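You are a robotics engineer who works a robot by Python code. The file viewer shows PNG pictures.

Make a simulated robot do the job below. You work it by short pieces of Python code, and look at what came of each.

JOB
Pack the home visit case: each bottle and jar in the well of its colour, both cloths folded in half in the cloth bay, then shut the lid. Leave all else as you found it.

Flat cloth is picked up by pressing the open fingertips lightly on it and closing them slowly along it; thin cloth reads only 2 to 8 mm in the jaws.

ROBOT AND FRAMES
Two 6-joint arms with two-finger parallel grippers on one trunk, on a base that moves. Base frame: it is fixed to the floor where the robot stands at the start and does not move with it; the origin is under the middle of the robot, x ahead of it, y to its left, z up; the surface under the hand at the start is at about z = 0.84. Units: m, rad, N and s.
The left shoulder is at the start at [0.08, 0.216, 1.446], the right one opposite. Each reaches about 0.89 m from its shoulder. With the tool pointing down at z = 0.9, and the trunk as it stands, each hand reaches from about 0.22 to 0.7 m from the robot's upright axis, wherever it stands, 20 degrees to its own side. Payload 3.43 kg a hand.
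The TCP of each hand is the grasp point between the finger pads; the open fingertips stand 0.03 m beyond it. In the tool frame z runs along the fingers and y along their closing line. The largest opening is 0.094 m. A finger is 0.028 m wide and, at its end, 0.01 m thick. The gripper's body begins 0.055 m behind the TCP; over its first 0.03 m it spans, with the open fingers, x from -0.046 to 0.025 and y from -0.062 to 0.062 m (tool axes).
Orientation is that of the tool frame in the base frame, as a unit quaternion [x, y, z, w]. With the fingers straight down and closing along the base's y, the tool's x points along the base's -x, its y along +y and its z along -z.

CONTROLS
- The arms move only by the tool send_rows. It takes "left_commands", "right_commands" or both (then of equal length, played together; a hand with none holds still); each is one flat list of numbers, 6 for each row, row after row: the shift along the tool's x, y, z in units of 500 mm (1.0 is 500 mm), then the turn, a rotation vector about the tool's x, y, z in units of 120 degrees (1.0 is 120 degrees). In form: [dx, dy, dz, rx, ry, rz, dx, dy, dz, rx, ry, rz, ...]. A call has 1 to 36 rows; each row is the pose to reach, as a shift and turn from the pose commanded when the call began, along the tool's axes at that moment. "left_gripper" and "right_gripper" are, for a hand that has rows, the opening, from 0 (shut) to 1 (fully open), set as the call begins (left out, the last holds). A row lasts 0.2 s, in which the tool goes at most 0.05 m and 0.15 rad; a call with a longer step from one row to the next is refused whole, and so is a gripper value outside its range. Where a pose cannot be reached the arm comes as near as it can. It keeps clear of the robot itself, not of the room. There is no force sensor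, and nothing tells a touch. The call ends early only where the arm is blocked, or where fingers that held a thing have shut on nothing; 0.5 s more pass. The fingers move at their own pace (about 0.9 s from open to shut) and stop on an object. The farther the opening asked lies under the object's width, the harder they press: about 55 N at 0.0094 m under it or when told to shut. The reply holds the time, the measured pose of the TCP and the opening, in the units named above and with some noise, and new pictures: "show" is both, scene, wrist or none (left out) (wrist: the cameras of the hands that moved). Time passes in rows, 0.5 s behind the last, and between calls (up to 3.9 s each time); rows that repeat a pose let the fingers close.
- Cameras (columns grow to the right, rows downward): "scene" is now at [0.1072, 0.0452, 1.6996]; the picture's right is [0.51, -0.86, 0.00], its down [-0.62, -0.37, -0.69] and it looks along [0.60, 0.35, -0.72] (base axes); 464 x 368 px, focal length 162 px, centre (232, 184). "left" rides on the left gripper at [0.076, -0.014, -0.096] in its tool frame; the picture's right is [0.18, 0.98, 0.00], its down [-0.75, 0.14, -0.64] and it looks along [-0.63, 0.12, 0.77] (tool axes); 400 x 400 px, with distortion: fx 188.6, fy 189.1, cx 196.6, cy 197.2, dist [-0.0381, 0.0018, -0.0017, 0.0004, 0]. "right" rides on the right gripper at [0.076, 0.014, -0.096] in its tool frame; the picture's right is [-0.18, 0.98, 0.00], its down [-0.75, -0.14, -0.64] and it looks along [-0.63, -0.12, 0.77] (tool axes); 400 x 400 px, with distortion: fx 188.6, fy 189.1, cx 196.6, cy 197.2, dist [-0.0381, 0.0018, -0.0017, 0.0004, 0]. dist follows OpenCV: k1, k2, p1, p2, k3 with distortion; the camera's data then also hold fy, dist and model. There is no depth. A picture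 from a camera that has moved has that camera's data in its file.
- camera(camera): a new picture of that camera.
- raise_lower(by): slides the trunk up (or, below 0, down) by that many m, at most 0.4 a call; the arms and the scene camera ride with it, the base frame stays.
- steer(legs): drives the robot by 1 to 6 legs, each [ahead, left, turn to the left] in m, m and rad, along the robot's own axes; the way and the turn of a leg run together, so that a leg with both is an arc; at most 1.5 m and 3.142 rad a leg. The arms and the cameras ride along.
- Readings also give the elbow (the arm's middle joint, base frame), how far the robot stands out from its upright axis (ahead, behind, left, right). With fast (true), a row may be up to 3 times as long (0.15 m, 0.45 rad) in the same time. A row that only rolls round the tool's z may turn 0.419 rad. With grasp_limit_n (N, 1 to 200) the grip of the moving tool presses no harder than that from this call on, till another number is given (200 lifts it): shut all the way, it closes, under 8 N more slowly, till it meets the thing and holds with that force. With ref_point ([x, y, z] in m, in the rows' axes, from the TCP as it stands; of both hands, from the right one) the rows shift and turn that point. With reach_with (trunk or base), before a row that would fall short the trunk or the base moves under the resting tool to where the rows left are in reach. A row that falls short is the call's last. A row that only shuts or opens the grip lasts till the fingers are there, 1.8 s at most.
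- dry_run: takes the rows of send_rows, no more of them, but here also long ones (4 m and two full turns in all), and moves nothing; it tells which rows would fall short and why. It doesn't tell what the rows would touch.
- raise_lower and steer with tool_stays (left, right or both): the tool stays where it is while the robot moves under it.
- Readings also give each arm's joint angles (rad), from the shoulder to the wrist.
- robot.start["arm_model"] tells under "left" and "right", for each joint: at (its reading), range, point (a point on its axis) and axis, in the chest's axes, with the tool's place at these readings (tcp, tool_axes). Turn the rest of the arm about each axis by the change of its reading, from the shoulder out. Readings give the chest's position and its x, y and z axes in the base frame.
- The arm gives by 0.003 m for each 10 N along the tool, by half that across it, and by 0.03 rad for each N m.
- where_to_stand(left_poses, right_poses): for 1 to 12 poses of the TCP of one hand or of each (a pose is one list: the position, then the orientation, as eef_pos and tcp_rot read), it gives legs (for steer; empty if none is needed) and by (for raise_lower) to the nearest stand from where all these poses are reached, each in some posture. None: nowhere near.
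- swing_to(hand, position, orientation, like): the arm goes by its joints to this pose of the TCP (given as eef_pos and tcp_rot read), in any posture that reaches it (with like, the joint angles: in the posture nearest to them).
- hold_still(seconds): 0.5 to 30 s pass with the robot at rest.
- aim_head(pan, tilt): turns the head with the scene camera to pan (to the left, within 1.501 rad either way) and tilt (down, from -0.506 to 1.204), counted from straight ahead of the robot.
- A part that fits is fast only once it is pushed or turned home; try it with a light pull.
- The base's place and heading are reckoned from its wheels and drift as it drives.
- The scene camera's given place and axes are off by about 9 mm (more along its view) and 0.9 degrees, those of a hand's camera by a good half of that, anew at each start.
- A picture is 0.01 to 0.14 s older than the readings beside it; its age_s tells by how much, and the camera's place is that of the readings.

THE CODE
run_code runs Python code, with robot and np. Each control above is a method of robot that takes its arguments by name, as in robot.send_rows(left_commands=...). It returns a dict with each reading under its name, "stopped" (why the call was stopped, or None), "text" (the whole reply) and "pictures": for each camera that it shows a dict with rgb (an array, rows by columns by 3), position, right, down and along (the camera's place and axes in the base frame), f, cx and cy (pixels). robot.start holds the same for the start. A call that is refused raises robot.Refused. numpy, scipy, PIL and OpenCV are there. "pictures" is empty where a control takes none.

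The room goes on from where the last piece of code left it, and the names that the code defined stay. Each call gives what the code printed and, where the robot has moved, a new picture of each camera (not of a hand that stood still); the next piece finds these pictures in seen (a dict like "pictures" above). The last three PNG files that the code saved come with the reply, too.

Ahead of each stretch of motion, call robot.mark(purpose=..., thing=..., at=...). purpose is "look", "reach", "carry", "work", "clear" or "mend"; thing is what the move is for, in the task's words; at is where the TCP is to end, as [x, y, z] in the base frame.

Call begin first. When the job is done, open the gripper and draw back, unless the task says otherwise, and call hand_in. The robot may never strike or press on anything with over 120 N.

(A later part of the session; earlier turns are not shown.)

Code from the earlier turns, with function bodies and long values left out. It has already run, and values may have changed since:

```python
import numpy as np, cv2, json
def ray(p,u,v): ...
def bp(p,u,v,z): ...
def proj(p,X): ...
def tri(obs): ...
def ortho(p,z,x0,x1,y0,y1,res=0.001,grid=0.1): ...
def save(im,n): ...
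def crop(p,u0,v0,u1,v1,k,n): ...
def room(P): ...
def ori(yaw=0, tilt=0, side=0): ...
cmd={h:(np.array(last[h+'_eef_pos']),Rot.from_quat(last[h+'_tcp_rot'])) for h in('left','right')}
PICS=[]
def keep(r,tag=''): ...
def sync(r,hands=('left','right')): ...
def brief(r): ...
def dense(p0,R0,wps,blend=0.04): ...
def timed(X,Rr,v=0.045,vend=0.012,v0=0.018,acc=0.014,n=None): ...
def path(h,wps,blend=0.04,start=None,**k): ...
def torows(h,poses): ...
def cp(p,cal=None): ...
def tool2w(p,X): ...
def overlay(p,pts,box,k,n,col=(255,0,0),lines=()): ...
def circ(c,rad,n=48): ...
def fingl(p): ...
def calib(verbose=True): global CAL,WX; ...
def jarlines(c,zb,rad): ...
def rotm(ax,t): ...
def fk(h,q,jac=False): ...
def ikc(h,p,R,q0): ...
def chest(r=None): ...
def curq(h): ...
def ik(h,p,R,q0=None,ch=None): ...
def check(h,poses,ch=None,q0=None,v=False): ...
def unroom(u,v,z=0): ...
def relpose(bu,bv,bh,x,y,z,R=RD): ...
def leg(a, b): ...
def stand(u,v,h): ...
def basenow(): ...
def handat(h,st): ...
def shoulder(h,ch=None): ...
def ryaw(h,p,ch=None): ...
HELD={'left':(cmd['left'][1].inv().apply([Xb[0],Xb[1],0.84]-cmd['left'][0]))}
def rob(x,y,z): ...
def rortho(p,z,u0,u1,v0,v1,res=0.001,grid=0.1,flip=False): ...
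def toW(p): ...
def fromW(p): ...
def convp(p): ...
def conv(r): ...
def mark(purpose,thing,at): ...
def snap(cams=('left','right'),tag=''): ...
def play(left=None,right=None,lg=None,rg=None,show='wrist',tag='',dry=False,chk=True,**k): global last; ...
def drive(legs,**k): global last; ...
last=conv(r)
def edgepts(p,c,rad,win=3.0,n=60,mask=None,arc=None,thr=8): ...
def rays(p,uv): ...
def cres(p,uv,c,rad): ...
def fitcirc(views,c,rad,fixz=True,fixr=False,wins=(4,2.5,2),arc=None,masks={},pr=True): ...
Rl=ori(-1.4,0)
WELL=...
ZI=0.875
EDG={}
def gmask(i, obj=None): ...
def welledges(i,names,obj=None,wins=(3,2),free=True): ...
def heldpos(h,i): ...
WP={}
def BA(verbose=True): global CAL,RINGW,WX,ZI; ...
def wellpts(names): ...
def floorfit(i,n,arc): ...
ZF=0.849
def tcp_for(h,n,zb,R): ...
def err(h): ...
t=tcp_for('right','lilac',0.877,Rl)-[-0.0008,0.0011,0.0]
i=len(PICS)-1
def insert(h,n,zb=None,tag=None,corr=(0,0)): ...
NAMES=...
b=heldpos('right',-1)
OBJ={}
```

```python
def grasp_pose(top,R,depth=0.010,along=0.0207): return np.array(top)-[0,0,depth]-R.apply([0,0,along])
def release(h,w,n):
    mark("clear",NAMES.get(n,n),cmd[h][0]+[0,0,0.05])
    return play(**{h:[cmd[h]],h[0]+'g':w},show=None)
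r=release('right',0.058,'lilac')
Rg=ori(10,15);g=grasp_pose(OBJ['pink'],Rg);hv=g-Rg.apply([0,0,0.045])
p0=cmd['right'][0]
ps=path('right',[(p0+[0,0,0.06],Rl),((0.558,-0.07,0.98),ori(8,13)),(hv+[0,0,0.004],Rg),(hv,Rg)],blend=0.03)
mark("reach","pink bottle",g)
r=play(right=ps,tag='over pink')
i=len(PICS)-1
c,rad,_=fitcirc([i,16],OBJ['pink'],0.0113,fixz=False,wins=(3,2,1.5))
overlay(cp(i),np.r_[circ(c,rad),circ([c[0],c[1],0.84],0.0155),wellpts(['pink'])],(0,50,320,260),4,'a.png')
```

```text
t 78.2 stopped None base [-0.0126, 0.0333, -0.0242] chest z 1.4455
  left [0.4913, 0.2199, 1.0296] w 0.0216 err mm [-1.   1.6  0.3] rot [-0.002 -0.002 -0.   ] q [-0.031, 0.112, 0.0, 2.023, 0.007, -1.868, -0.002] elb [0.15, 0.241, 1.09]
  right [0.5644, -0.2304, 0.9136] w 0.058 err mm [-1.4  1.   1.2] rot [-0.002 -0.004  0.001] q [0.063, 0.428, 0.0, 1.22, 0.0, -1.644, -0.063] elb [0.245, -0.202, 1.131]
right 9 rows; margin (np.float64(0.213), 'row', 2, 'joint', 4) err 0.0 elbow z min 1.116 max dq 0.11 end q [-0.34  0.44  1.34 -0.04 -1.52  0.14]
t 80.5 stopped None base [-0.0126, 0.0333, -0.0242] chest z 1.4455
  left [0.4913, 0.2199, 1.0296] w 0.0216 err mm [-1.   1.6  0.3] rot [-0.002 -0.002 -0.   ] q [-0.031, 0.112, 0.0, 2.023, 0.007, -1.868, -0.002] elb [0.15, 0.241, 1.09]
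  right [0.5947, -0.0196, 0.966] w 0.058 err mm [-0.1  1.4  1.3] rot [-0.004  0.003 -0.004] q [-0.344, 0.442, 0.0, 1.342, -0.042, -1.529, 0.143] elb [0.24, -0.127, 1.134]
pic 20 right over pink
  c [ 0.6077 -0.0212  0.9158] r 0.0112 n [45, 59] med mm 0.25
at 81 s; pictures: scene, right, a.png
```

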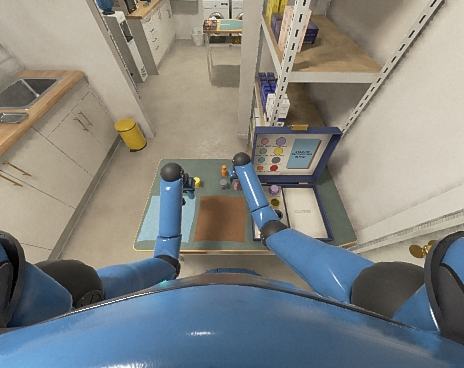

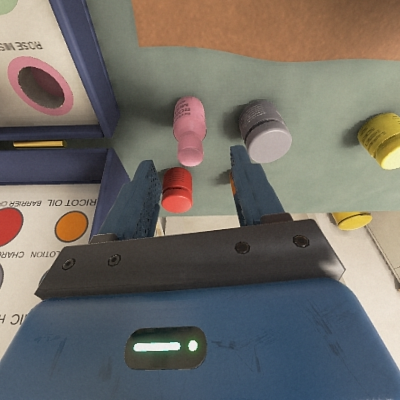

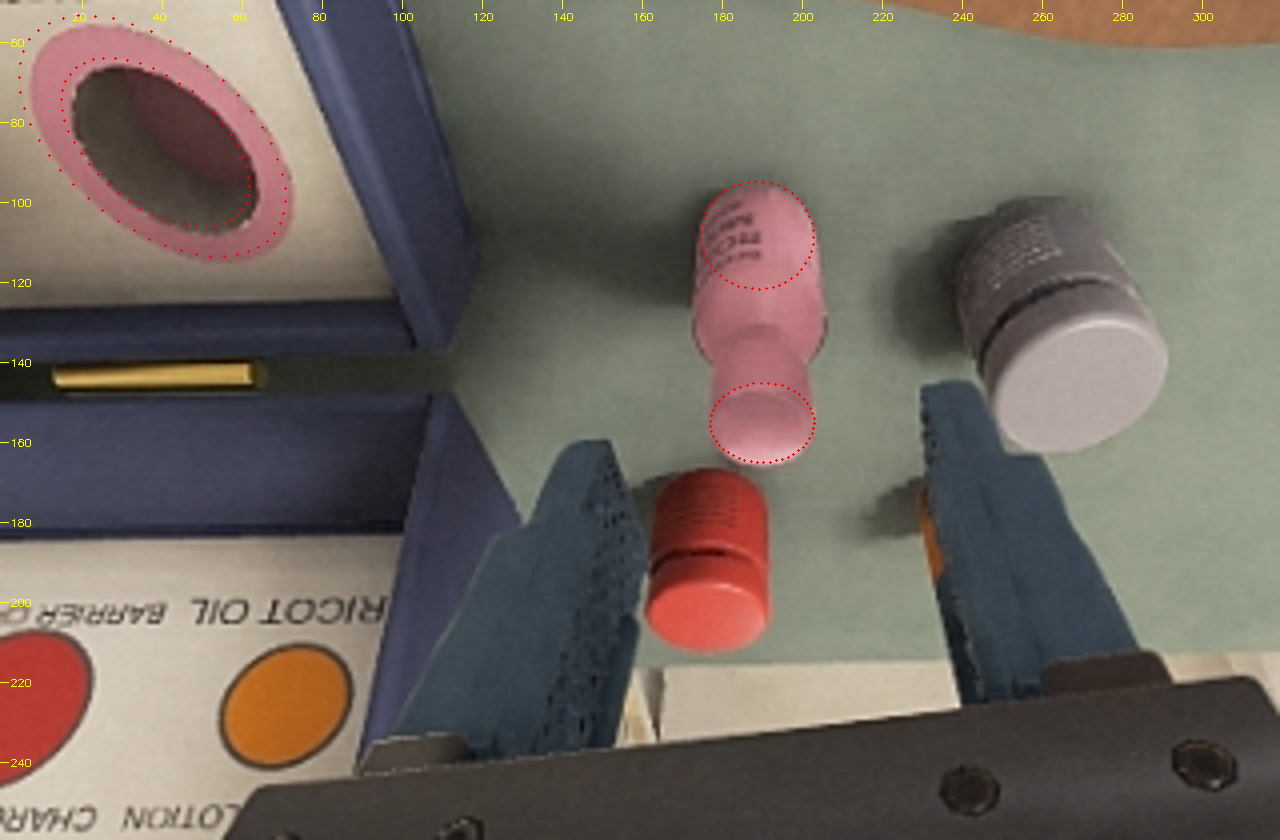

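```python
welledges(20,['pink'],wins=(5,3,2))
RAD={'pink':.0113,'orange':.0113,'green':.0113,'blue':.0113,'grey':.0214,'red':.0214,'yellow':.0214}
def addtop(n,i,uv=None,z=None):
    p=cp(i);c=OBJ[n].copy()
    if uv is not None:c=bp(p,*uv,c[2])
    c,rad,E=fitcirc([i],c,RAD[n],wins=(2.5,2,1.5),masks={i:gmask(i)},pr=False)
    u,v=proj(p,c)[0];print(n,i,c.round(4),round(rad,4),len(E[0][2]),round(u,1),round(v,1))
    WP[n]=[o for o in WP.get(n,[]) if o[0]!=i]+[(i,u,v)]
addtop('pink',16,(322.5,183));addtop('pink',15,(22.5,156.5));addtop('pink',20,(190,155.5))
addtop('grey',16,(372,172));addtop('grey',15,(87,157.5));addtop('grey',20,(269,144))
addtop('red',15,(53,188));addtop('red',20,(176,203))
addtop('orange',16,(357.5,229.5));addtop('orange',15,(98.5,203))
WP['clothFR']=[(16,273.3,123.3),(17,346.8,83.3),(20,136.5,46.5)]
BA()
crop(cp(20),110,20,170,70,10,'b.png')
c=WX['pink']
overlay(cp(20),np.r_[circ(c,.0113),circ([c[0],c[1],0.84],0.0155),circ(WX['grey'],.0214),circ([*WX['grey'][:2],0.84],.0212),circ(WX['red'],.0214),circ([*WX['red'][:2],0.84],.0212)],(150,80,300,220),7,'a.png')
```

```text
20 pink ring centre off mm [1.6 1.1] 60 60 
pink 16 [ 0.6116 -0.0181  0.9113] 0.0114 59 323.4 185.3
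pink 15 [ 0.618  -0.025   0.9113] 0.0121 60 21.7 158.5
pink 20 [ 0.6134 -0.0212  0.9113] 0.0112 52 190.2 157.1
grey 16 [0.6199 0.0598 0.8902] 0.0212 60 372.0 172.1
grey 15 [0.6254 0.06   0.8902] 0.0219 60 86.8 158.4
grey 20 [0.6215 0.0595 0.8902] 0.0214 37 269.3 147.1
red 15 [ 0.7194 -0.0384  0.893 ] 0.0219 59 52.6 189.2
red 20 [ 0.7158 -0.0423  0.893 ] 0.0216 48 176.8 204.3
Traceback (most recent call last):
  File "code29", line 13, in <module>
    addtop('orange',16,(357.5,229.5));addtop('orange',15,(98.5,203))
    ~~~~~~^^^^^^^^^^^^^^^^^^^^^^^^^^^
  File "code29", line 8, in addtop
    u,v=proj(p,c)[0];print(n,i,c.round(4),round(rad,4),len(E[0][2]),round(u,1),round(v,1))
                                                           ~^^^
IndexError: list index out of range
at 81 s; pictures: none, as the robot has not moved
```

```python
def addtop(n,i,uv=None,mask=True):
    p=cp(i);c=OBJ[n].copy()
    if uv is not None:c=bp(p,*uv,c[2])
    c,rad,E=fitcirc([i],c,RAD[n],wins=(2.5,2,1.5),masks={i:gmask(i)} if mask else {},pr=False)
    u,v=proj(p,c)[0];print(n,i,c.round(4),round(rad,4),len(E[0][2]) if E else 0,round(u,1),round(v,1))
    WP[n]=[o for o in WP.get(n,[]) if o[0]!=i]+[(i,u,v)]
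addtop('orange',16,(357.5,229.5),False);addtop('orange',15,(98.5,203),False)
WP['clothFR']=[(16,273.3,123.3),(17,346.8,83.3),(20,136.5,46.5)]
BA()
crop(cp(20),110,20,170,70,10,'b.png')
def objpts(names,src=None):
    src=src or WX;return np.concatenate([np.r_[circ(src[n],RAD[n],32),circ([*src[n][:2],0.84],.0155 if RAD[n]<.015 else .0212,32)] for n in names])
overlay(cp(20),objpts(['pink','grey','red']),(150,80,300,220),7,'a.png')
overlay(cp(15),objpts(['pink','grey','red','orange']),(0,105,130,220),8,'c.png')
```

```text
orange 16 [0.7177 0.0584 0.9128] 0.0113 60 357.7 230.5
orange 15 [0.7258 0.0547 0.9128] 0.0118 56 98.2 204.5
L [-8.2  4.5  5.7 -6.8  1.8  7.1] sd [0.6 0.4 0.7 2.6 3.8 3.7]
R [-2.6  1.7 -0.4  0.6  9.2 -4.9] sd [0.6 0.4 0.7 2.1 3.5 2.6]
ZI 0.8694 sd 0.0009 ring 0.0072 cost 63.5
blue [ 0.4218 -0.1426  0.0173] [0.7 0.5]
green [ 0.4948 -0.1447  0.0173] [0.6 0.4]
grey [ 0.4195 -0.2278  0.0232] [0.6 0.6]
lilac [ 0.5653 -0.2317  0.0231] [0.7 0.4]
pink [ 0.5678 -0.1465  0.0174] [0.7 0.4]
yellow [ 0.4926 -0.2298  0.0232] [0.6 0.4]
pink [ 0.6103 -0.0207  0.9149]
grey [0.6218 0.0598 0.8906]
red [ 0.7207 -0.0432  0.8896]
orange [0.7174 0.0561 0.9151]
clothFR [ 0.5489 -0.0643  0.8395]
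[(16, 'yellow', 0, 0.12), (16, 'yellow', 1, 0.11), (16, 'grey', 0, 0.24), (16, 'grey', 1, 0.08), (16, 'green', 0, 0.12), (16, 'green', 1, 0.12), (16, 'blue', 0, 0.1), (16, 'blue', 1, 0.07), (17, 'yellow', 0, 0.14), (17, 'yellow', 1, 0.06), (17, 'green', 0, 0.13), (17, 'green', 1, 0.12), (17, 'pink', 0, 0.11), (17, 'pink', 1, 0.14), (17, 'lilac', 0, 0.12), (17, 'lilac', 1, 0.12), (18, 'yellow', 0, 0.12), (18, 'yellow', 1, 0.05), (18, 'pink', 0, 0.1), (18, 'pink', 1, 0.09), (18, 'lilac', 0, 0.08), (18, 'lilac', 1, 0.09), (19, 'yellow', 0, 0.11), (19, 'yellow', 1, 0.06), (19, 'pink', 0, 0.09), (19, 'pink', 1, 0.08), (19, 'lilac', 1, 0.11), (20, 'pink', 0, 0.1), (20, 'pink', 1, 0.12), ('pink', 16, [-0.3, 0.1]), ('pink', 15, [-0.2, -0.3]), ('pink', 20, [0.5, 0.1]), ('grey', 16, [-0.1, 0.0]), ('grey', 15, [-0.0, -0.2]), ('grey', 20, [0.1, 0.1]), ('red', 15, [-0.0, 0.0]), ('red', 20, [-0.0, -0.0]), ('orange', 16, [0.0, 0.1]), ('orange', 15, [0.0, -0.2]), ('clothFR', 16, [-0.9, 1.0]), ('clothFR', 17, [0.2, 0.1]), ('clothFR', 20, [0.2, -0.4])]
15 [-0.3 -0.2 -0.1  0.   0.8 -1.4]
16 [ 0.2  0.2  0.2  0.5 -0.4 -1. ]
17 [ 0.1  0.   0.1  0.  -0.6 -0.3]
18 [ 0.1 -0.  -0.2 -0.2  0.  -0.1]
19 [ 0.1 -0.  -0.1 -0.1  0.   0.2]
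20 [-0.2  0.   0.1  0.4  0.9 -0.1]
at 81 s; pictures: b.png, a.png, c.png
```

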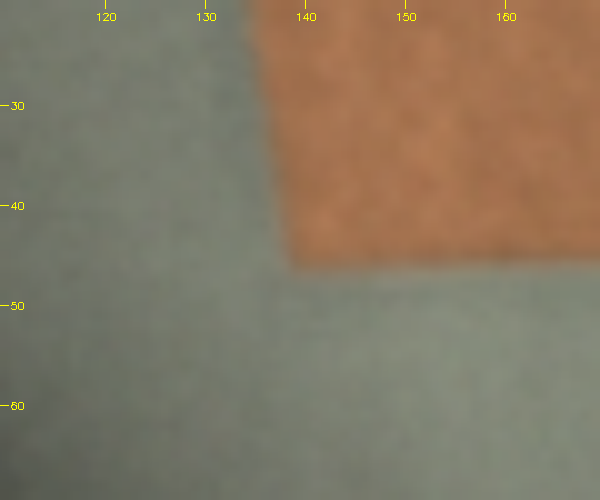

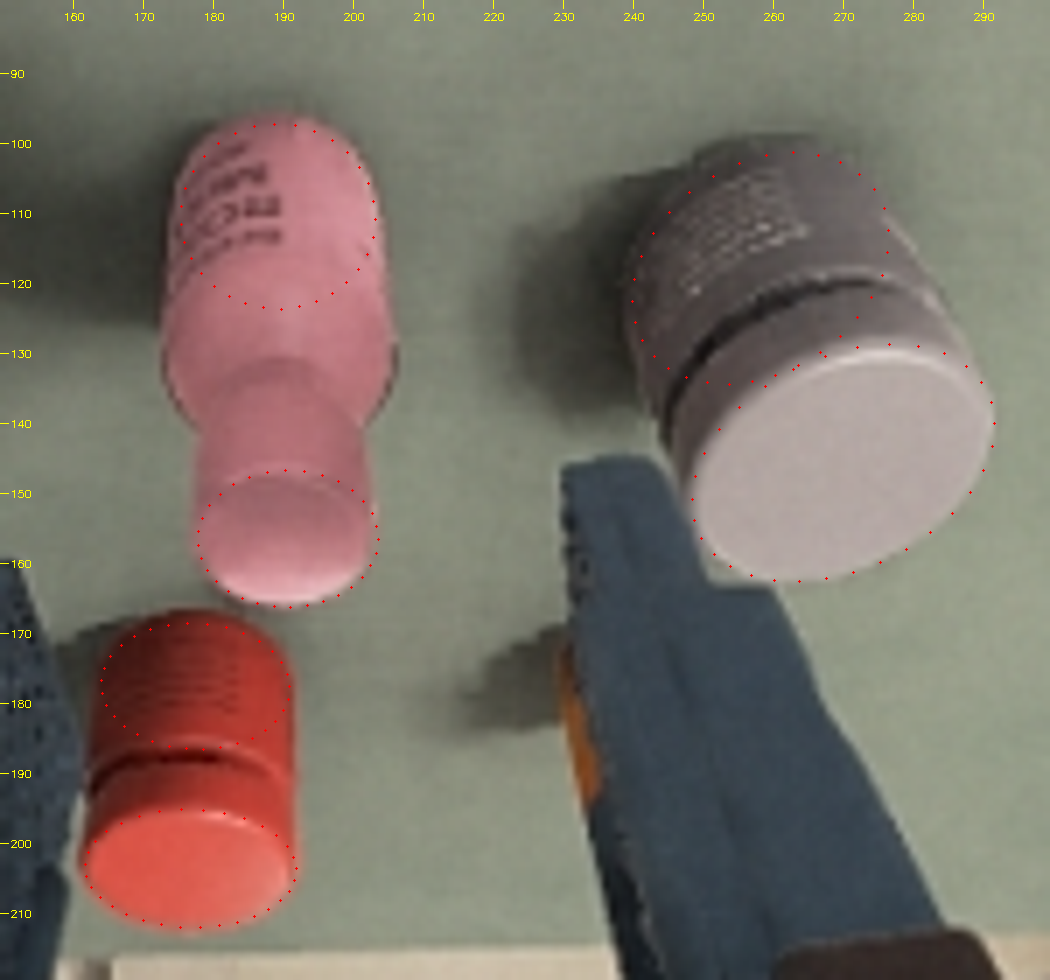

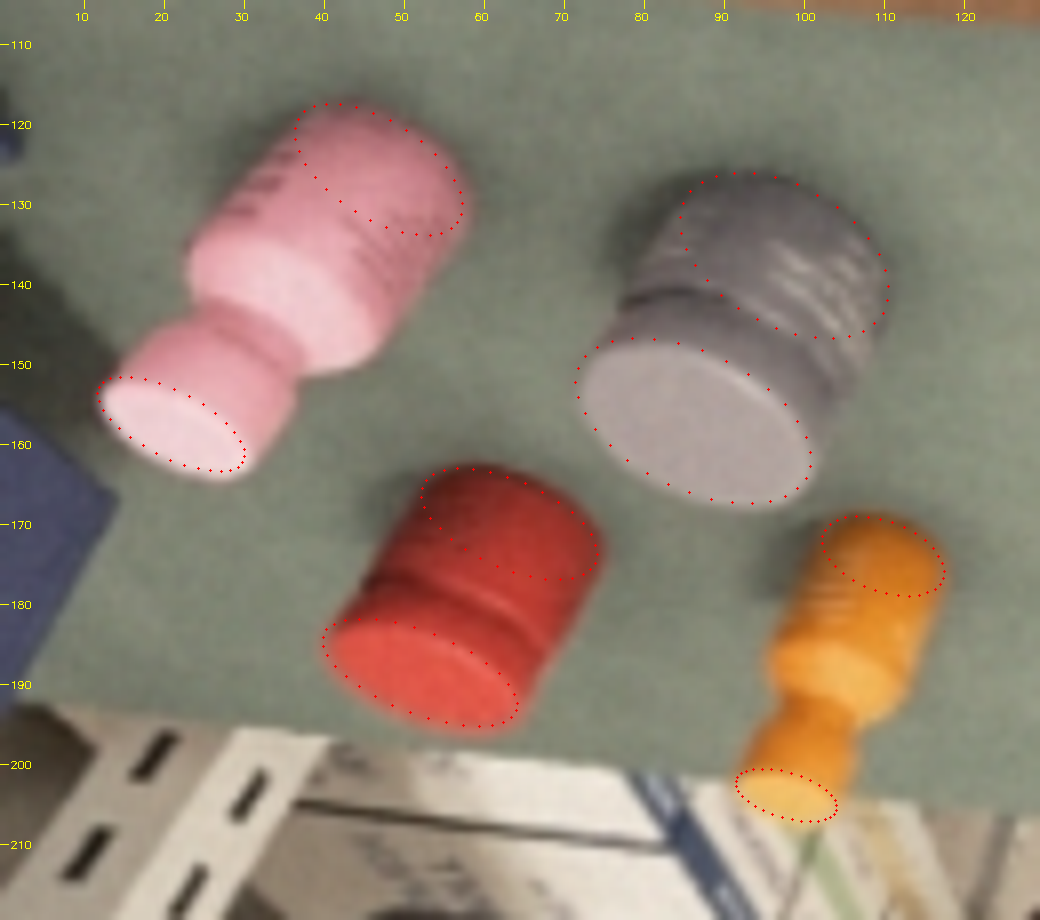

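```python
ZT=0.838;ZF=ZI-0.0215
WP['clothFR'][2]=(20,138.5,46.3)
for n in('pink','grey','red','orange'):OBJ[n]=WX[n].copy()
def lastpic(h): return max(i for i,p in enumerate(PICS) if p['cam']==h and 'tp' in p)
def pick(h,n,R,depth=0.010,along=0.0207,wmin=0.017,wmax=0.027):
    g=grasp_pose(OBJ[n],R,depth,along);e=err(h)*[1,1,0.6]
    mark("reach",NAMES[n],g)
    play(**{h:path(h,[(g-e-R.apply([0,0,0.025]),R),(g-e,R)],blend=0.02,vend=0.009)},show=None)
    r=play(**{h:[cmd[h]],h[0]+'g':0},grasp_limit_n=18,tag='grip '+n)
    assert wmin<r[h+'_width']<wmax
    p=PICS[-1];HELD[h]=p['tR'].inv().apply([OBJ[n][0],OBJ[n][1],ZT]-p['tp']);print('held',HELD[h].round(4));HELD[h][1]*=0.3
    return r
def rimcheck(h,n,others,rad,hh,obj=()):
    i=lastpic(h);b=heldpos(h,i)
    welledges(i,[n]+others,[(b,rad+.0005,hh)]+list(obj))
    p=cp(i);yaw=np.degrees(np.arctan2(*(p['position']-b)[[1,0]]))
    cb,_,_=fitcirc([i],b+[0,0,0.001],rad,fixr=True,arc=(yaw-60,yaw+60),wins=(3,2,1.5))
    print('held bottom model',b.round(4),'seen',cb.round(4),'well',np.round(WELL[n],4))
    HELD[h]=p['tR'].inv().apply(cb-[0,0,0.001]-p['tp']);b=heldpos(h,i)
    u,v=proj(p,b)[0].astype(int)
    overlay(p,np.r_[wellpts([n]),circ(b,rad),circ(b+[0,0,hh],0.0113 if rad<0.02 else rad)],(u-55,max(0,v-45),u+55,v+90),8,'a.png')
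r=pick('right','pink',Rg)
t=tcp_for('right','pink',0.877,Rg)-err('right')*[1,1,0];p0=cmd['right'][0]
mark("carry","pink bottle",tcp_for('right','pink',ZF,Rg))
r=play(right=path('right',[(p0+[-0.004,0,0.04],),((0.568,-0.04,0.99),),((t[0],t[1],0.99),),(t,)],blend=0.025,vend=0.008),tag='pink at rim')
rimcheck('right','pink',['green'],0.0157,0.077)
```

```text
right 3 rows; margin (np.float64(0.54), 'row', 0, 'joint', 4) err 0.0 elbow z min 1.134 max dq 0.07 end q [-0.33  0.46  1.17 -0.03 -1.38  0.13]
t 81.5 stopped None base [-0.0126, 0.0333, -0.0242] chest z 1.4455
  left [0.4914, 0.2201, 1.0295] w 0.0216 err mm [-0.9  1.8  0.2] rot [-0.002 -0.002 -0.   ] q [-0.031, 0.112, 0.0, 2.023, 0.005, -1.868, -0.002] elb [0.15, 0.241, 1.09]
  right [0.6049, -0.0222, 0.9251] w 0.058 err mm [-0.2  0.9  1. ] rot [-0.004  0.005 -0.004] q [-0.332, 0.466, 0.0, 1.175, -0.038, -1.386, 0.138] elb [0.248, -0.127, 1.139]
t 84.8 stopped None base [-0.0126, 0.0333, -0.0242] chest z 1.4455
  left [0.4914, 0.22, 1.0296] w 0.0216 err mm [-0.9  1.7  0.3] rot [-0.002 -0.002 -0.   ] q [-0.031, 0.112, 0.0, 2.023, 0.007, -1.868, -0.002] elb [0.15, 0.241, 1.09]
  right [0.6043, -0.0218, 0.925] w 0.0216 err mm [-0.8  1.3  0.9] rot [-0.006 -0.001 -0.002] q [-0.333, 0.463, 0.0, 1.18, -0.042, -1.384, 0.14] elb [0.247, -0.127, 1.138]
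pic 21 right grip pink
held [0.0167 0.0005 0.0856]
right 8 rows; margin (np.float64(0.337), 'row', 4, 'joint', 4) err 0.0 elbow z min 1.107 max dq 0.18 end q [-0.09  0.28  1.58  0.03 -1.6  -0.11]
t 86.8 stopped None base [-0.0126, 0.0333, -0.0242] chest z 1.4455
  left [0.4916, 0.22, 1.0294] w 0.0216 err mm [-0.7  1.7  0.1] rot [-0.002 -0.002 -0.   ] q [-0.031, 0.112, 0.0, 2.023, 0.005, -1.868, -0.002] elb [0.15, 0.241, 1.09]
  right [0.5622, -0.148, 0.9651] w 0.0216 err mm [-0.5  1.   1.1] rot [-0.002 -0.001 -0.002] q [-0.091, 0.274, 0.0, 1.59, 0.024, -1.604, -0.101] elb [0.196, -0.177, 1.107]
pic 22 right pink at rim
22 pink ring centre off mm [0.8 0.5] 21 39 
22 green ring centre off mm [0.7 0.6] 41 37 
  c [ 0.5664 -0.147   0.8791] r 0.0157 n [60] med mm 0.06
held bottom model [ 0.5682 -0.147   0.8781] seen [ 0.5664 -0.147   0.8791] well [ 0.5678 -0.1465  0.0174]
at 87 s; pictures: scene, right, a.png
```

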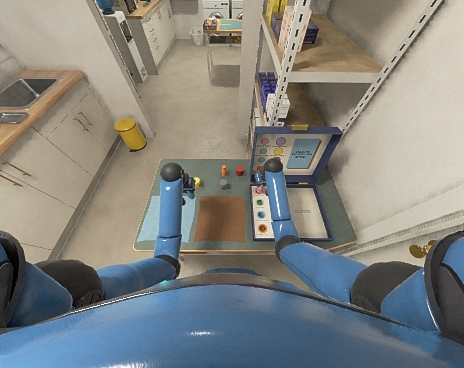

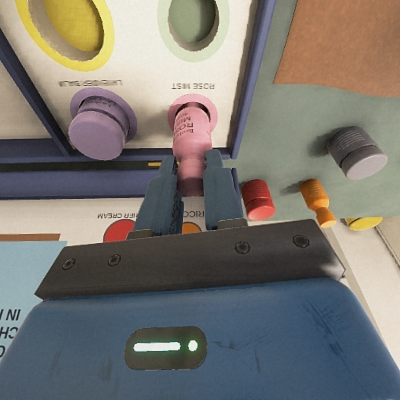

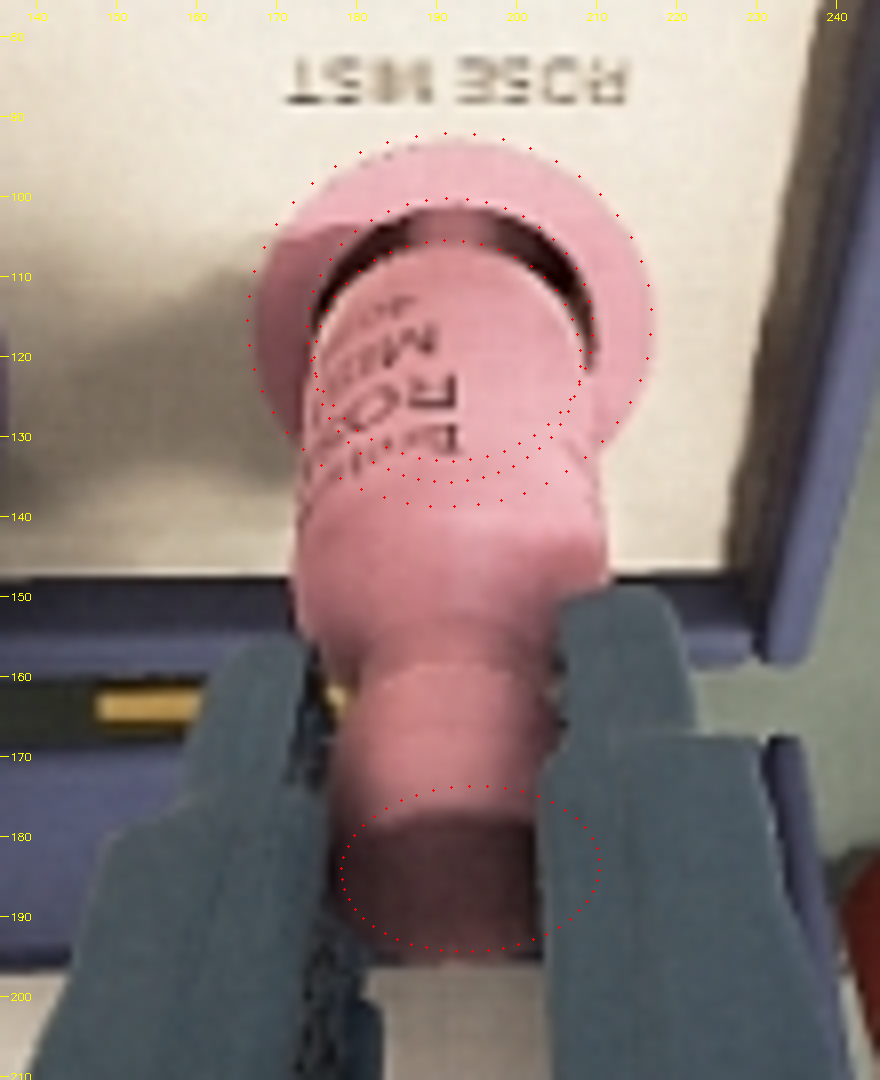

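```python
r=insert('right','pink',corr=(0.0004,0.0005))
b=heldpos('right',-1);print(b)
overlay(cp(-1),np.r_[wellpts(['pink']),circ(b+[0,0,0.077],0.0113)],(137,75,247,210),8,'a.png')
```

```text
insert [ 0.0018  0.001  -0.0297]
right 4 rows; margin (np.float64(0.428), 'row', 0, 'joint', 4) err 0.0 elbow z min 1.106 max dq 0.03 end q [-0.09  0.27  1.5   0.03 -1.51 -0.11]
t 87.8 stopped None base [-0.0126, 0.0333, -0.0242] chest z 1.4455
  left [0.4913, 0.2199, 1.0297] w 0.0216 err mm [-1.   1.6  0.4] rot [-0.002 -0.002 -0.   ] q [-0.031, 0.112, 0.0, 2.023, 0.007, -1.868, -0.002] elb [0.15, 0.241, 1.09]
  right [0.5636, -0.147, 0.9359] w 0.0216 err mm [-0.9  1.1  1.6] rot [-0.004 -0.001 -0.002] q [-0.093, 0.269, 0.0, 1.506, 0.024, -1.515, -0.101] elb [0.194, -0.177, 1.106]
pic 23 right pink in well
[ 0.56775794 -0.14617089  0.84890395]
at 88 s; pictures: scene, right, a.png
```

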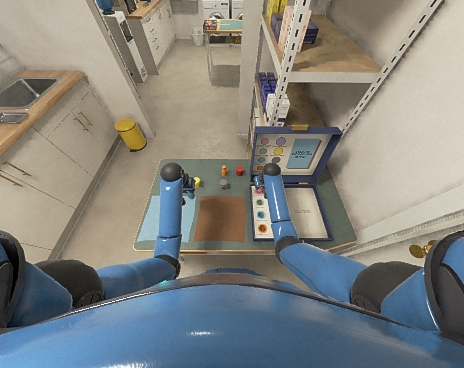

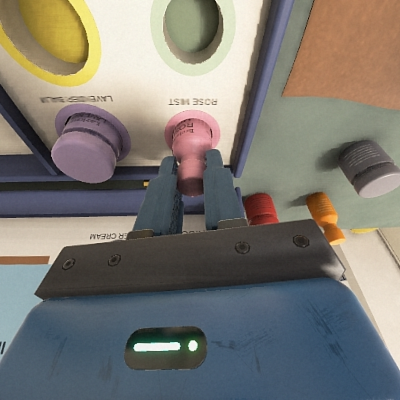

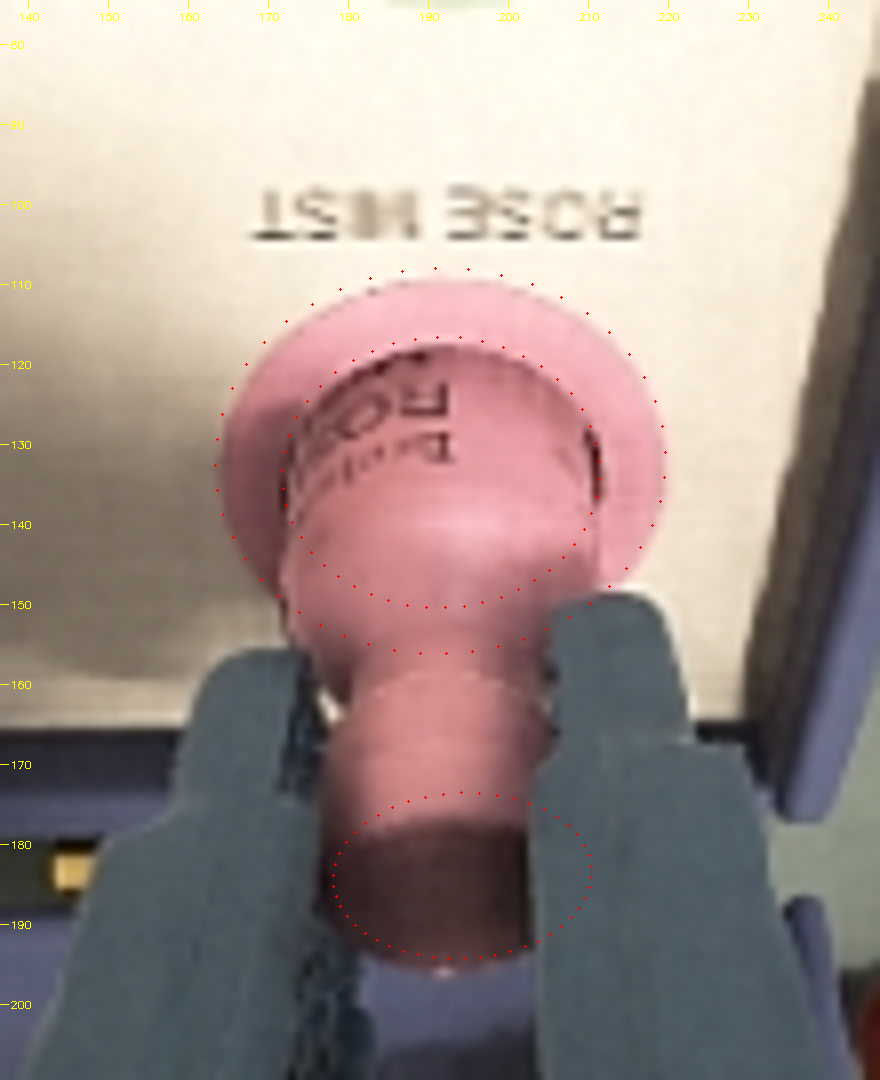

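```python
welledges(23,['pink','green'],[(heldpos('right',23),.016,.077)])
r=release('right',0.066,'pink')
Rp=Rg;Rg=ori(15,20);g=grasp_pose(OBJ['grey'],Rg,0.009);hv=g-Rg.apply([0,0,0.045])
p0=cmd['right'][0]
ps=path('right',[(p0+[-0.008,0,0.05],Rp),((0.565,-0.02,0.985),ori(14,19)),(hv,Rg)],blend=0.035)
mark("reach","grey jar",g)
r=play(right=ps,tag='over grey');i=len(PICS)-1
addtop('grey',i)
overlay(cp(i),objpts(['grey','red','orange']),(80,70,330,240),5,'a.png')
```

```text
23 pink ring centre off mm [1.1 0.2] 0 25 
23 green ring centre off mm [0.8 0.4] 45 39 
t 88.5 stopped None base [-0.0126, 0.0333, -0.0242] chest z 1.4455
  left [0.4914, 0.2199, 1.0295] w 0.0216 err mm [-0.9  1.6  0.2] rot [-0.002 -0.002 -0.   ] q [-0.031, 0.112, 0.0, 2.023, 0.007, -1.868, -0.002] elb [0.15, 0.241, 1.09]
  right [0.5638, -0.1469, 0.9353] w 0.0662 err mm [-0.7  1.2  1. ] rot [-0.004 -0.001 -0.002] q [-0.094, 0.269, 0.0, 1.504, 0.023, -1.513, -0.101] elb [0.194, -0.177, 1.106]
right 9 rows; margin (np.float64(0.361), 'row', 1, 'joint', 4) err 0.0 elbow z min 1.106 max dq 0.11 end q [-0.47  0.48  1.19 -0.06 -1.33  0.18]
t 90.7 stopped None base [-0.0126, 0.0333, -0.0242] chest z 1.4455
  left [0.4914, 0.2201, 1.0295] w 0.0216 err mm [-0.9  1.8  0.2] rot [-0.002 -0.002 -0.   ] q [-0.031, 0.112, 0.0, 2.023, 0.005, -1.868, -0.002] elb [0.15, 0.241, 1.09]
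  right [0.5998, 0.0557, 0.9443] w 0.0662 err mm [-0.3  1.7  0.9] rot [-0.004  0.003 -0.004] q [-0.471, 0.485, 0.0, 1.189, -0.07, -1.333, 0.192] elb [0.243, -0.099, 1.142]
pic 24 right over grey
grey 24 [0.6216 0.0588 0.8906] 0.0223 50 192.4 155.2
at 91 s; pictures: scene, right, a.png
```

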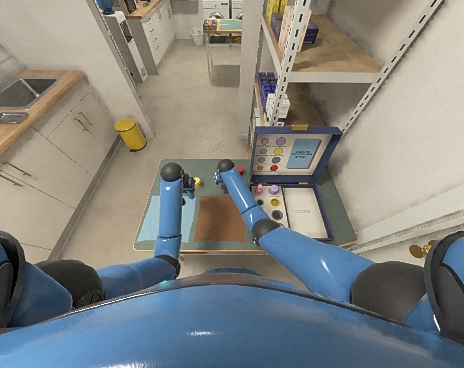

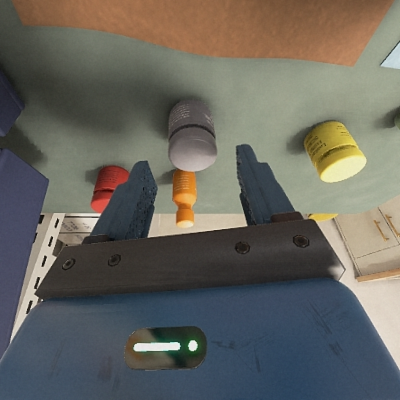

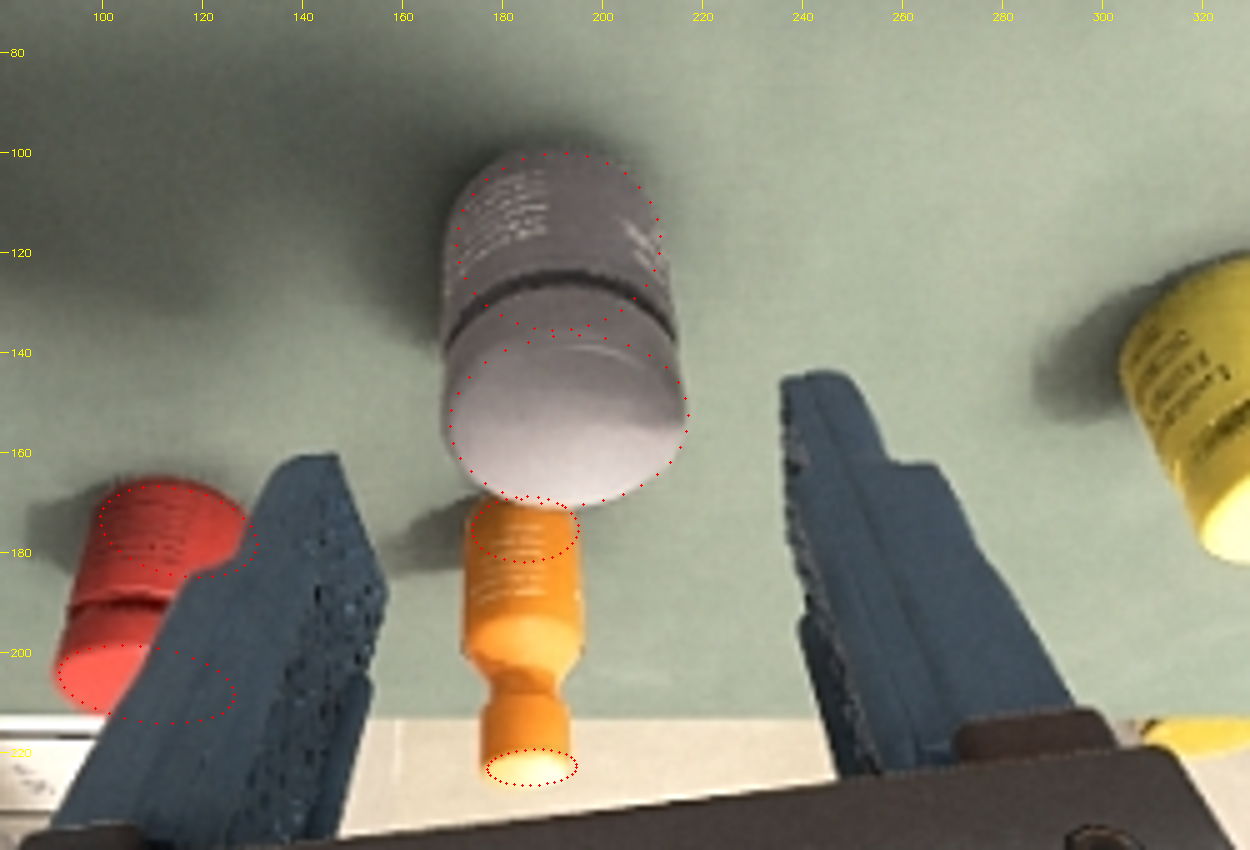

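```python
OBJ['grey']=np.array([0.6210,0.0587,0.8906])
r=pick('right','grey',Rg,0.009,wmin=0.038,wmax=0.047)
Rw=ori(0,20)
t=tcp_for('right','grey',0.877,Rw)-np.array([-0.0006,0.001,0]);p0=cmd['right'][0]
mark("carry","grey jar",tcp_for('right','grey',ZF,Rw))
r=play(right=path('right',[(p0+[-0.005,0,0.07],),((t[0],t[1],0.975),Rw),(t,)],blend=0.035,vend=0.008),tag='grey at rim')
rimcheck('right','grey',['yellow','green','blue'],0.0212,0.0526)
```

```text
right 4 rows; margin (np.float64(0.724), 'row', 0, 'joint', 4) err 0.0 elbow z min 1.144 max dq 0.08 end q [-0.46  0.55  0.95 -0.06 -1.15  0.19]
t 91.9 stopped None base [-0.0126, 0.0333, -0.0242] chest z 1.4455
  left [0.4913, 0.22, 1.0296] w 0.0216 err mm [-1.   1.7  0.3] rot [-0.002 -0.002 -0.   ] q [-0.031, 0.112, 0.0, 2.023, 0.005, -1.868, -0.002] elb [0.15, 0.241, 1.09]
  right [0.6139, 0.0558, 0.9011] w 0.0662 err mm [-0.6  0.7  0.6] rot [-0.004  0.003 -0.002] q [-0.459, 0.548, 0.0, 0.946, -0.068, -1.155, 0.192] elb [0.262, -0.094, 1.156]
t 94.2 stopped None base [-0.0126, 0.0333, -0.0242] chest z 1.4455
  left [0.4915, 0.2199, 1.0295] w 0.0216 err mm [-0.8  1.6  0.2] rot [-0.002 -0.002 -0.   ] q [-0.031, 0.112, 0.0, 2.023, 0.007, -1.868, -0.002] elb [0.15, 0.241, 1.09]
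  right [0.6141, 0.0559, 0.9014] w 0.0428 err mm [-0.4  0.8  0.9] rot [-0.005 -0.001 -0.004] q [-0.461, 0.546, 0.0, 0.951, -0.072, -1.154, 0.194] elb [0.261, -0.094, 1.155]
pic 25 right grip grey
held [0.0147 0.0013 0.0621]
right 13 rows; margin (np.float64(0.396), 'row', 9, 'joint', 4) err 0.0 elbow z min 1.081 max dq 0.21 end q [ 0.13 -0.19  2.03  0.05 -1.5  -0.15]
t 97.2 stopped None base [-0.0126, 0.0334, -0.0242] chest z 1.4455
  left [0.4914, 0.2199, 1.0296] w 0.0216 err mm [-0.9  1.6  0.3] rot [-0.002 -0.002 -0.   ] q [-0.031, 0.112, 0.0, 2.023, 0.007, -1.868, -0.002] elb [0.15, 0.241, 1.09]
  right [0.4122, -0.2285, 0.9413] w 0.0428 err mm [-0.5  0.7  0.9] rot [-0.001  0.004  0.003] q [0.124, -0.188, 0.0, 2.039, 0.049, -1.506, -0.147] elb [0.03, -0.182, 1.083]
pic 26 right grey at rim
26 grey ring centre off mm [ 1.4 -0.7] 21 37 
26 yellow ring centre off mm [0. 0.] 0 0 
26 green ring centre off mm [ 1.9 -0. ] 35 27 
26 blue ring centre off mm [ 1.8 -0.2] 60 60 
  c [ 0.4195 -0.229   0.8789] r 0.0212 n [60] med mm 0.11
held bottom model [ 0.4193 -0.2282  0.8779] seen [ 0.4195 -0.229   0.8789] well [ 0.4195 -0.2278  0.0232]
at 97 s; pictures: scene, right, a.png
```

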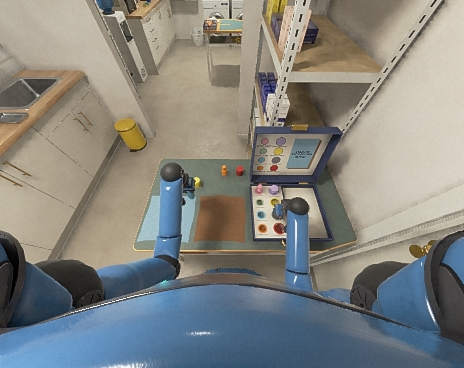

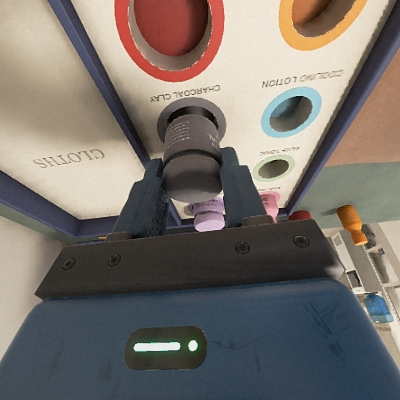

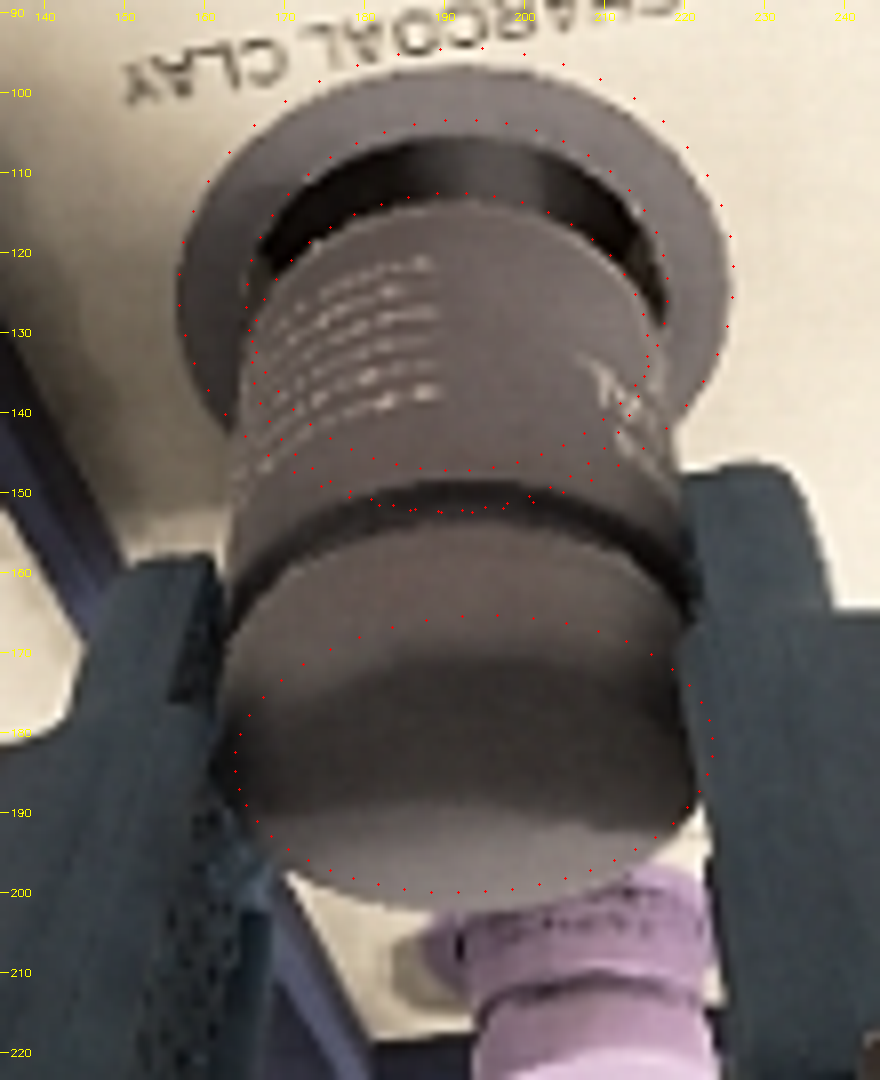

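```python
WELL['red']=[0.3475,-0.226,.0232];WELL['orange']=[0.350,-0.1408,.0173]
welledges(26,['red','orange'],[(heldpos('right',26),.022,.053)],wins=(8,5,3,2))
for k in[k for k in EDG if len(EDG[k])<12]:del EDG[k]
BA()
```

```text
26 red ring centre off mm [ 0.7 -0.7] 38 37 
26 orange ring centre off mm [ 0.3 -0.1] 29 29 
L [-8.   4.6  5.1 -5.5  3.   8.5] sd [0.6 0.4 0.6 2.6 3.4 3.8]
R [-2.5  1.5 -1.1  0.7 11.8 -7.2] sd [0.5 0.4 0.6 1.8 2.3 2.3]
ZI 0.8706 sd 0.0007 ring 0.0072 cost 88.1
blue [ 0.4215 -0.1429  0.0173] [0.6 0.4]
green [ 0.4944 -0.1448  0.0173] [0.6 0.4]
grey [ 0.4194 -0.228   0.0231] [0.6 0.5]
lilac [ 0.5649 -0.2315  0.0231] [0.6 0.4]
orange [ 0.3484 -0.1411  0.0175] [0.7 0.6]
pink [ 0.5671 -0.1466  0.0173] [0.6 0.3]
red [ 0.3466 -0.2264  0.0234] [0.7 0.6]
yellow [ 0.4923 -0.2297  0.0232] [0.6 0.4]
pink [ 0.6091 -0.021   0.9159]
grey [0.6204 0.0591 0.8916]
red [ 0.7184 -0.0431  0.8908]
orange [0.7156 0.0557 0.9159]
clothFR [ 0.5485 -0.0633  0.8388]
[(16, 'yellow', 0, 0.12), (16, 'yellow', 1, 0.11), (16, 'grey', 0, 0.24), (16, 'grey', 1, 0.09), (16, 'green', 0, 0.12), (16, 'green', 1, 0.14), (16, 'blue', 0, 0.12), (16, 'blue', 1, 0.11), (17, 'yellow', 0, 0.13), (17, 'yellow', 1, 0.05), (17, 'green', 0, 0.12), (17, 'green', 1, 0.11), (17, 'pink', 0, 0.11), (17, 'pink', 1, 0.14), (17, 'lilac', 0, 0.11), (17, 'lilac', 1, 0.11), (18, 'yellow', 0, 0.12), (18, 'yellow', 1, 0.05), (18, 'pink', 0, 0.1), (18, 'pink', 1, 0.08), (18, 'lilac', 0, 0.08), (18, 'lilac', 1, 0.08), (19, 'yellow', 0, 0.12), (19, 'yellow', 1, 0.06), (19, 'pink', 0, 0.09), (19, 'pink', 1, 0.09), (19, 'lilac', 1, 0.11), (20, 'pink', 0, 0.11), (20, 'pink', 1, 0.1), (22, 'pink', 0, 0.11), (22, 'pink', 1, 0.09), (22, 'green', 0, 0.1), (22, 'green', 1, 0.07), (23, 'pink', 1, 0.08), (23, 'green',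 0, 0.1), (23, 'green', 1, 0.05), (26, 'grey', 0, 0.07), (26, 'grey', 1, 0.07), (26, 'green', 0, 0.17), (26, 'green', 1, 0.21), (26, 'blue', 0, 0.1), (26, 'blue', 1, 0.13), (26, 'red', 0, 0.26), (26, 'red', 1, 0.11), (26, 'orange', 0, 0.16), (26, 'orange', 1, 0.06), ('pink', 16, [-0.3, 0.1]), ('pink', 15, [-0.2, -0.1]), ('pink', 20, [0.4, 0.1]), ('grey', 16, [-0.3, 0.0]), ('grey', 15, [-0.3, -0.3]), ('grey', 20, [0.1, 0.1]), ('grey', 24, [0.3, 0.0]), ('red', 15, [-0.0, 0.0]), ('red', 20, [-0.0, -0.0]), ('orange', 16, [0.0, 0.2]), ('orange', 15, [0.0, -0.2]), ('clothFR', 16, [-0.5, 0.8]), ('clothFR', 17, [0.2, 0.1]), ('clothFR', 20, [0.2, -0.3])]
15 [-0.3 -0.3 -0.1 -0.4  0.8 -1.8]
16 [ 0.6  0.1  0.3  0.2 -0.6 -0.9]
17 [ 0.4  0.1  0.2  0.2 -0.8 -0.6]
18 [ 0.3  0.1 -0.1 -0.  -0.2 -0.4]
19 [ 0.3  0.1  0.1  0.2 -0.2 -0.2]
20 [-0.2 -0.2  0.1  0.3  0.9 -0.1]
22 [-0.3 -0.4 -0.1 -0.5  0.4  0.5]
23 [-0.4 -0.2 -0.1 -0.2  0.2  0.6]
24 [ 0.   0.2  0.   0.2 -0.   0.1]
26 [-0.2  0.5 -0.3 -0.6  0.4 -0.1]
at 97 s; pictures: none, as the robot has not moved
```

```python
ZT=0.839;ZF=ZI-0.0215
for n in('red','orange'):OBJ[n]=WX[n].copy()
p=PICS[25];HELD['right']=p['tR'].inv().apply([0.6200,0.0587,ZT]-p['tp'])
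rimcheck('right','grey',['blue'],0.0212,0.0526)
r=insert('right','grey',corr=(0.0002,-0.0005))
b=heldpos('right',-1);print(b)
overlay(cp(-1),np.r_[wellpts(['grey']),circ(b+[0,0,0.0526],0.0213)],(137,85,247,210),8,'b.png')
```

```text
26 grey ring centre off mm [ 0.4 -0.5] 22 37 
26 blue ring centre off mm [ 0.5 -0.4] 60 60 
  c [ 0.4185 -0.2289  0.8799] r 0.0212 n [60] med mm 0.09
held bottom model [ 0.4184 -0.227   0.8789] seen [ 0.4185 -0.2289  0.8799] well [ 0.4194 -0.228   0.0231]
insert [ 0.0012  0.0004 -0.0293]
right 3 rows; margin (np.float64(0.537), 'row', 0, 'joint', 4) err 0.0 elbow z min 1.083 max dq 0.04 end q [ 0.12 -0.19  1.95  0.05 -1.41 -0.15]
t 98.1 stopped None base [-0.0126, 0.0333, -0.0242] chest z 1.4455
  left [0.4913, 0.2198, 1.0297] w 0.0216 err mm [-1.   1.5  0.4] rot [-0.002 -0.002 -0.   ] q [-0.031, 0.112, 0.0, 2.023, 0.007, -1.868, -0.002] elb [0.15, 0.241, 1.09]
  right [0.413, -0.2276, 0.9125] w 0.0428 err mm [-0.9  1.1  1.4] rot [-0.001  0.004  0.003] q [0.12, -0.195, 0.0, 1.955, 0.049, -1.415, -0.147] elb [0.028, -0.181, 1.083]
pic 27 right grey in well
[ 0.4192599  -0.22802012  0.85008112]
at 98 s; pictures: scene, right, a.png, b.png
```

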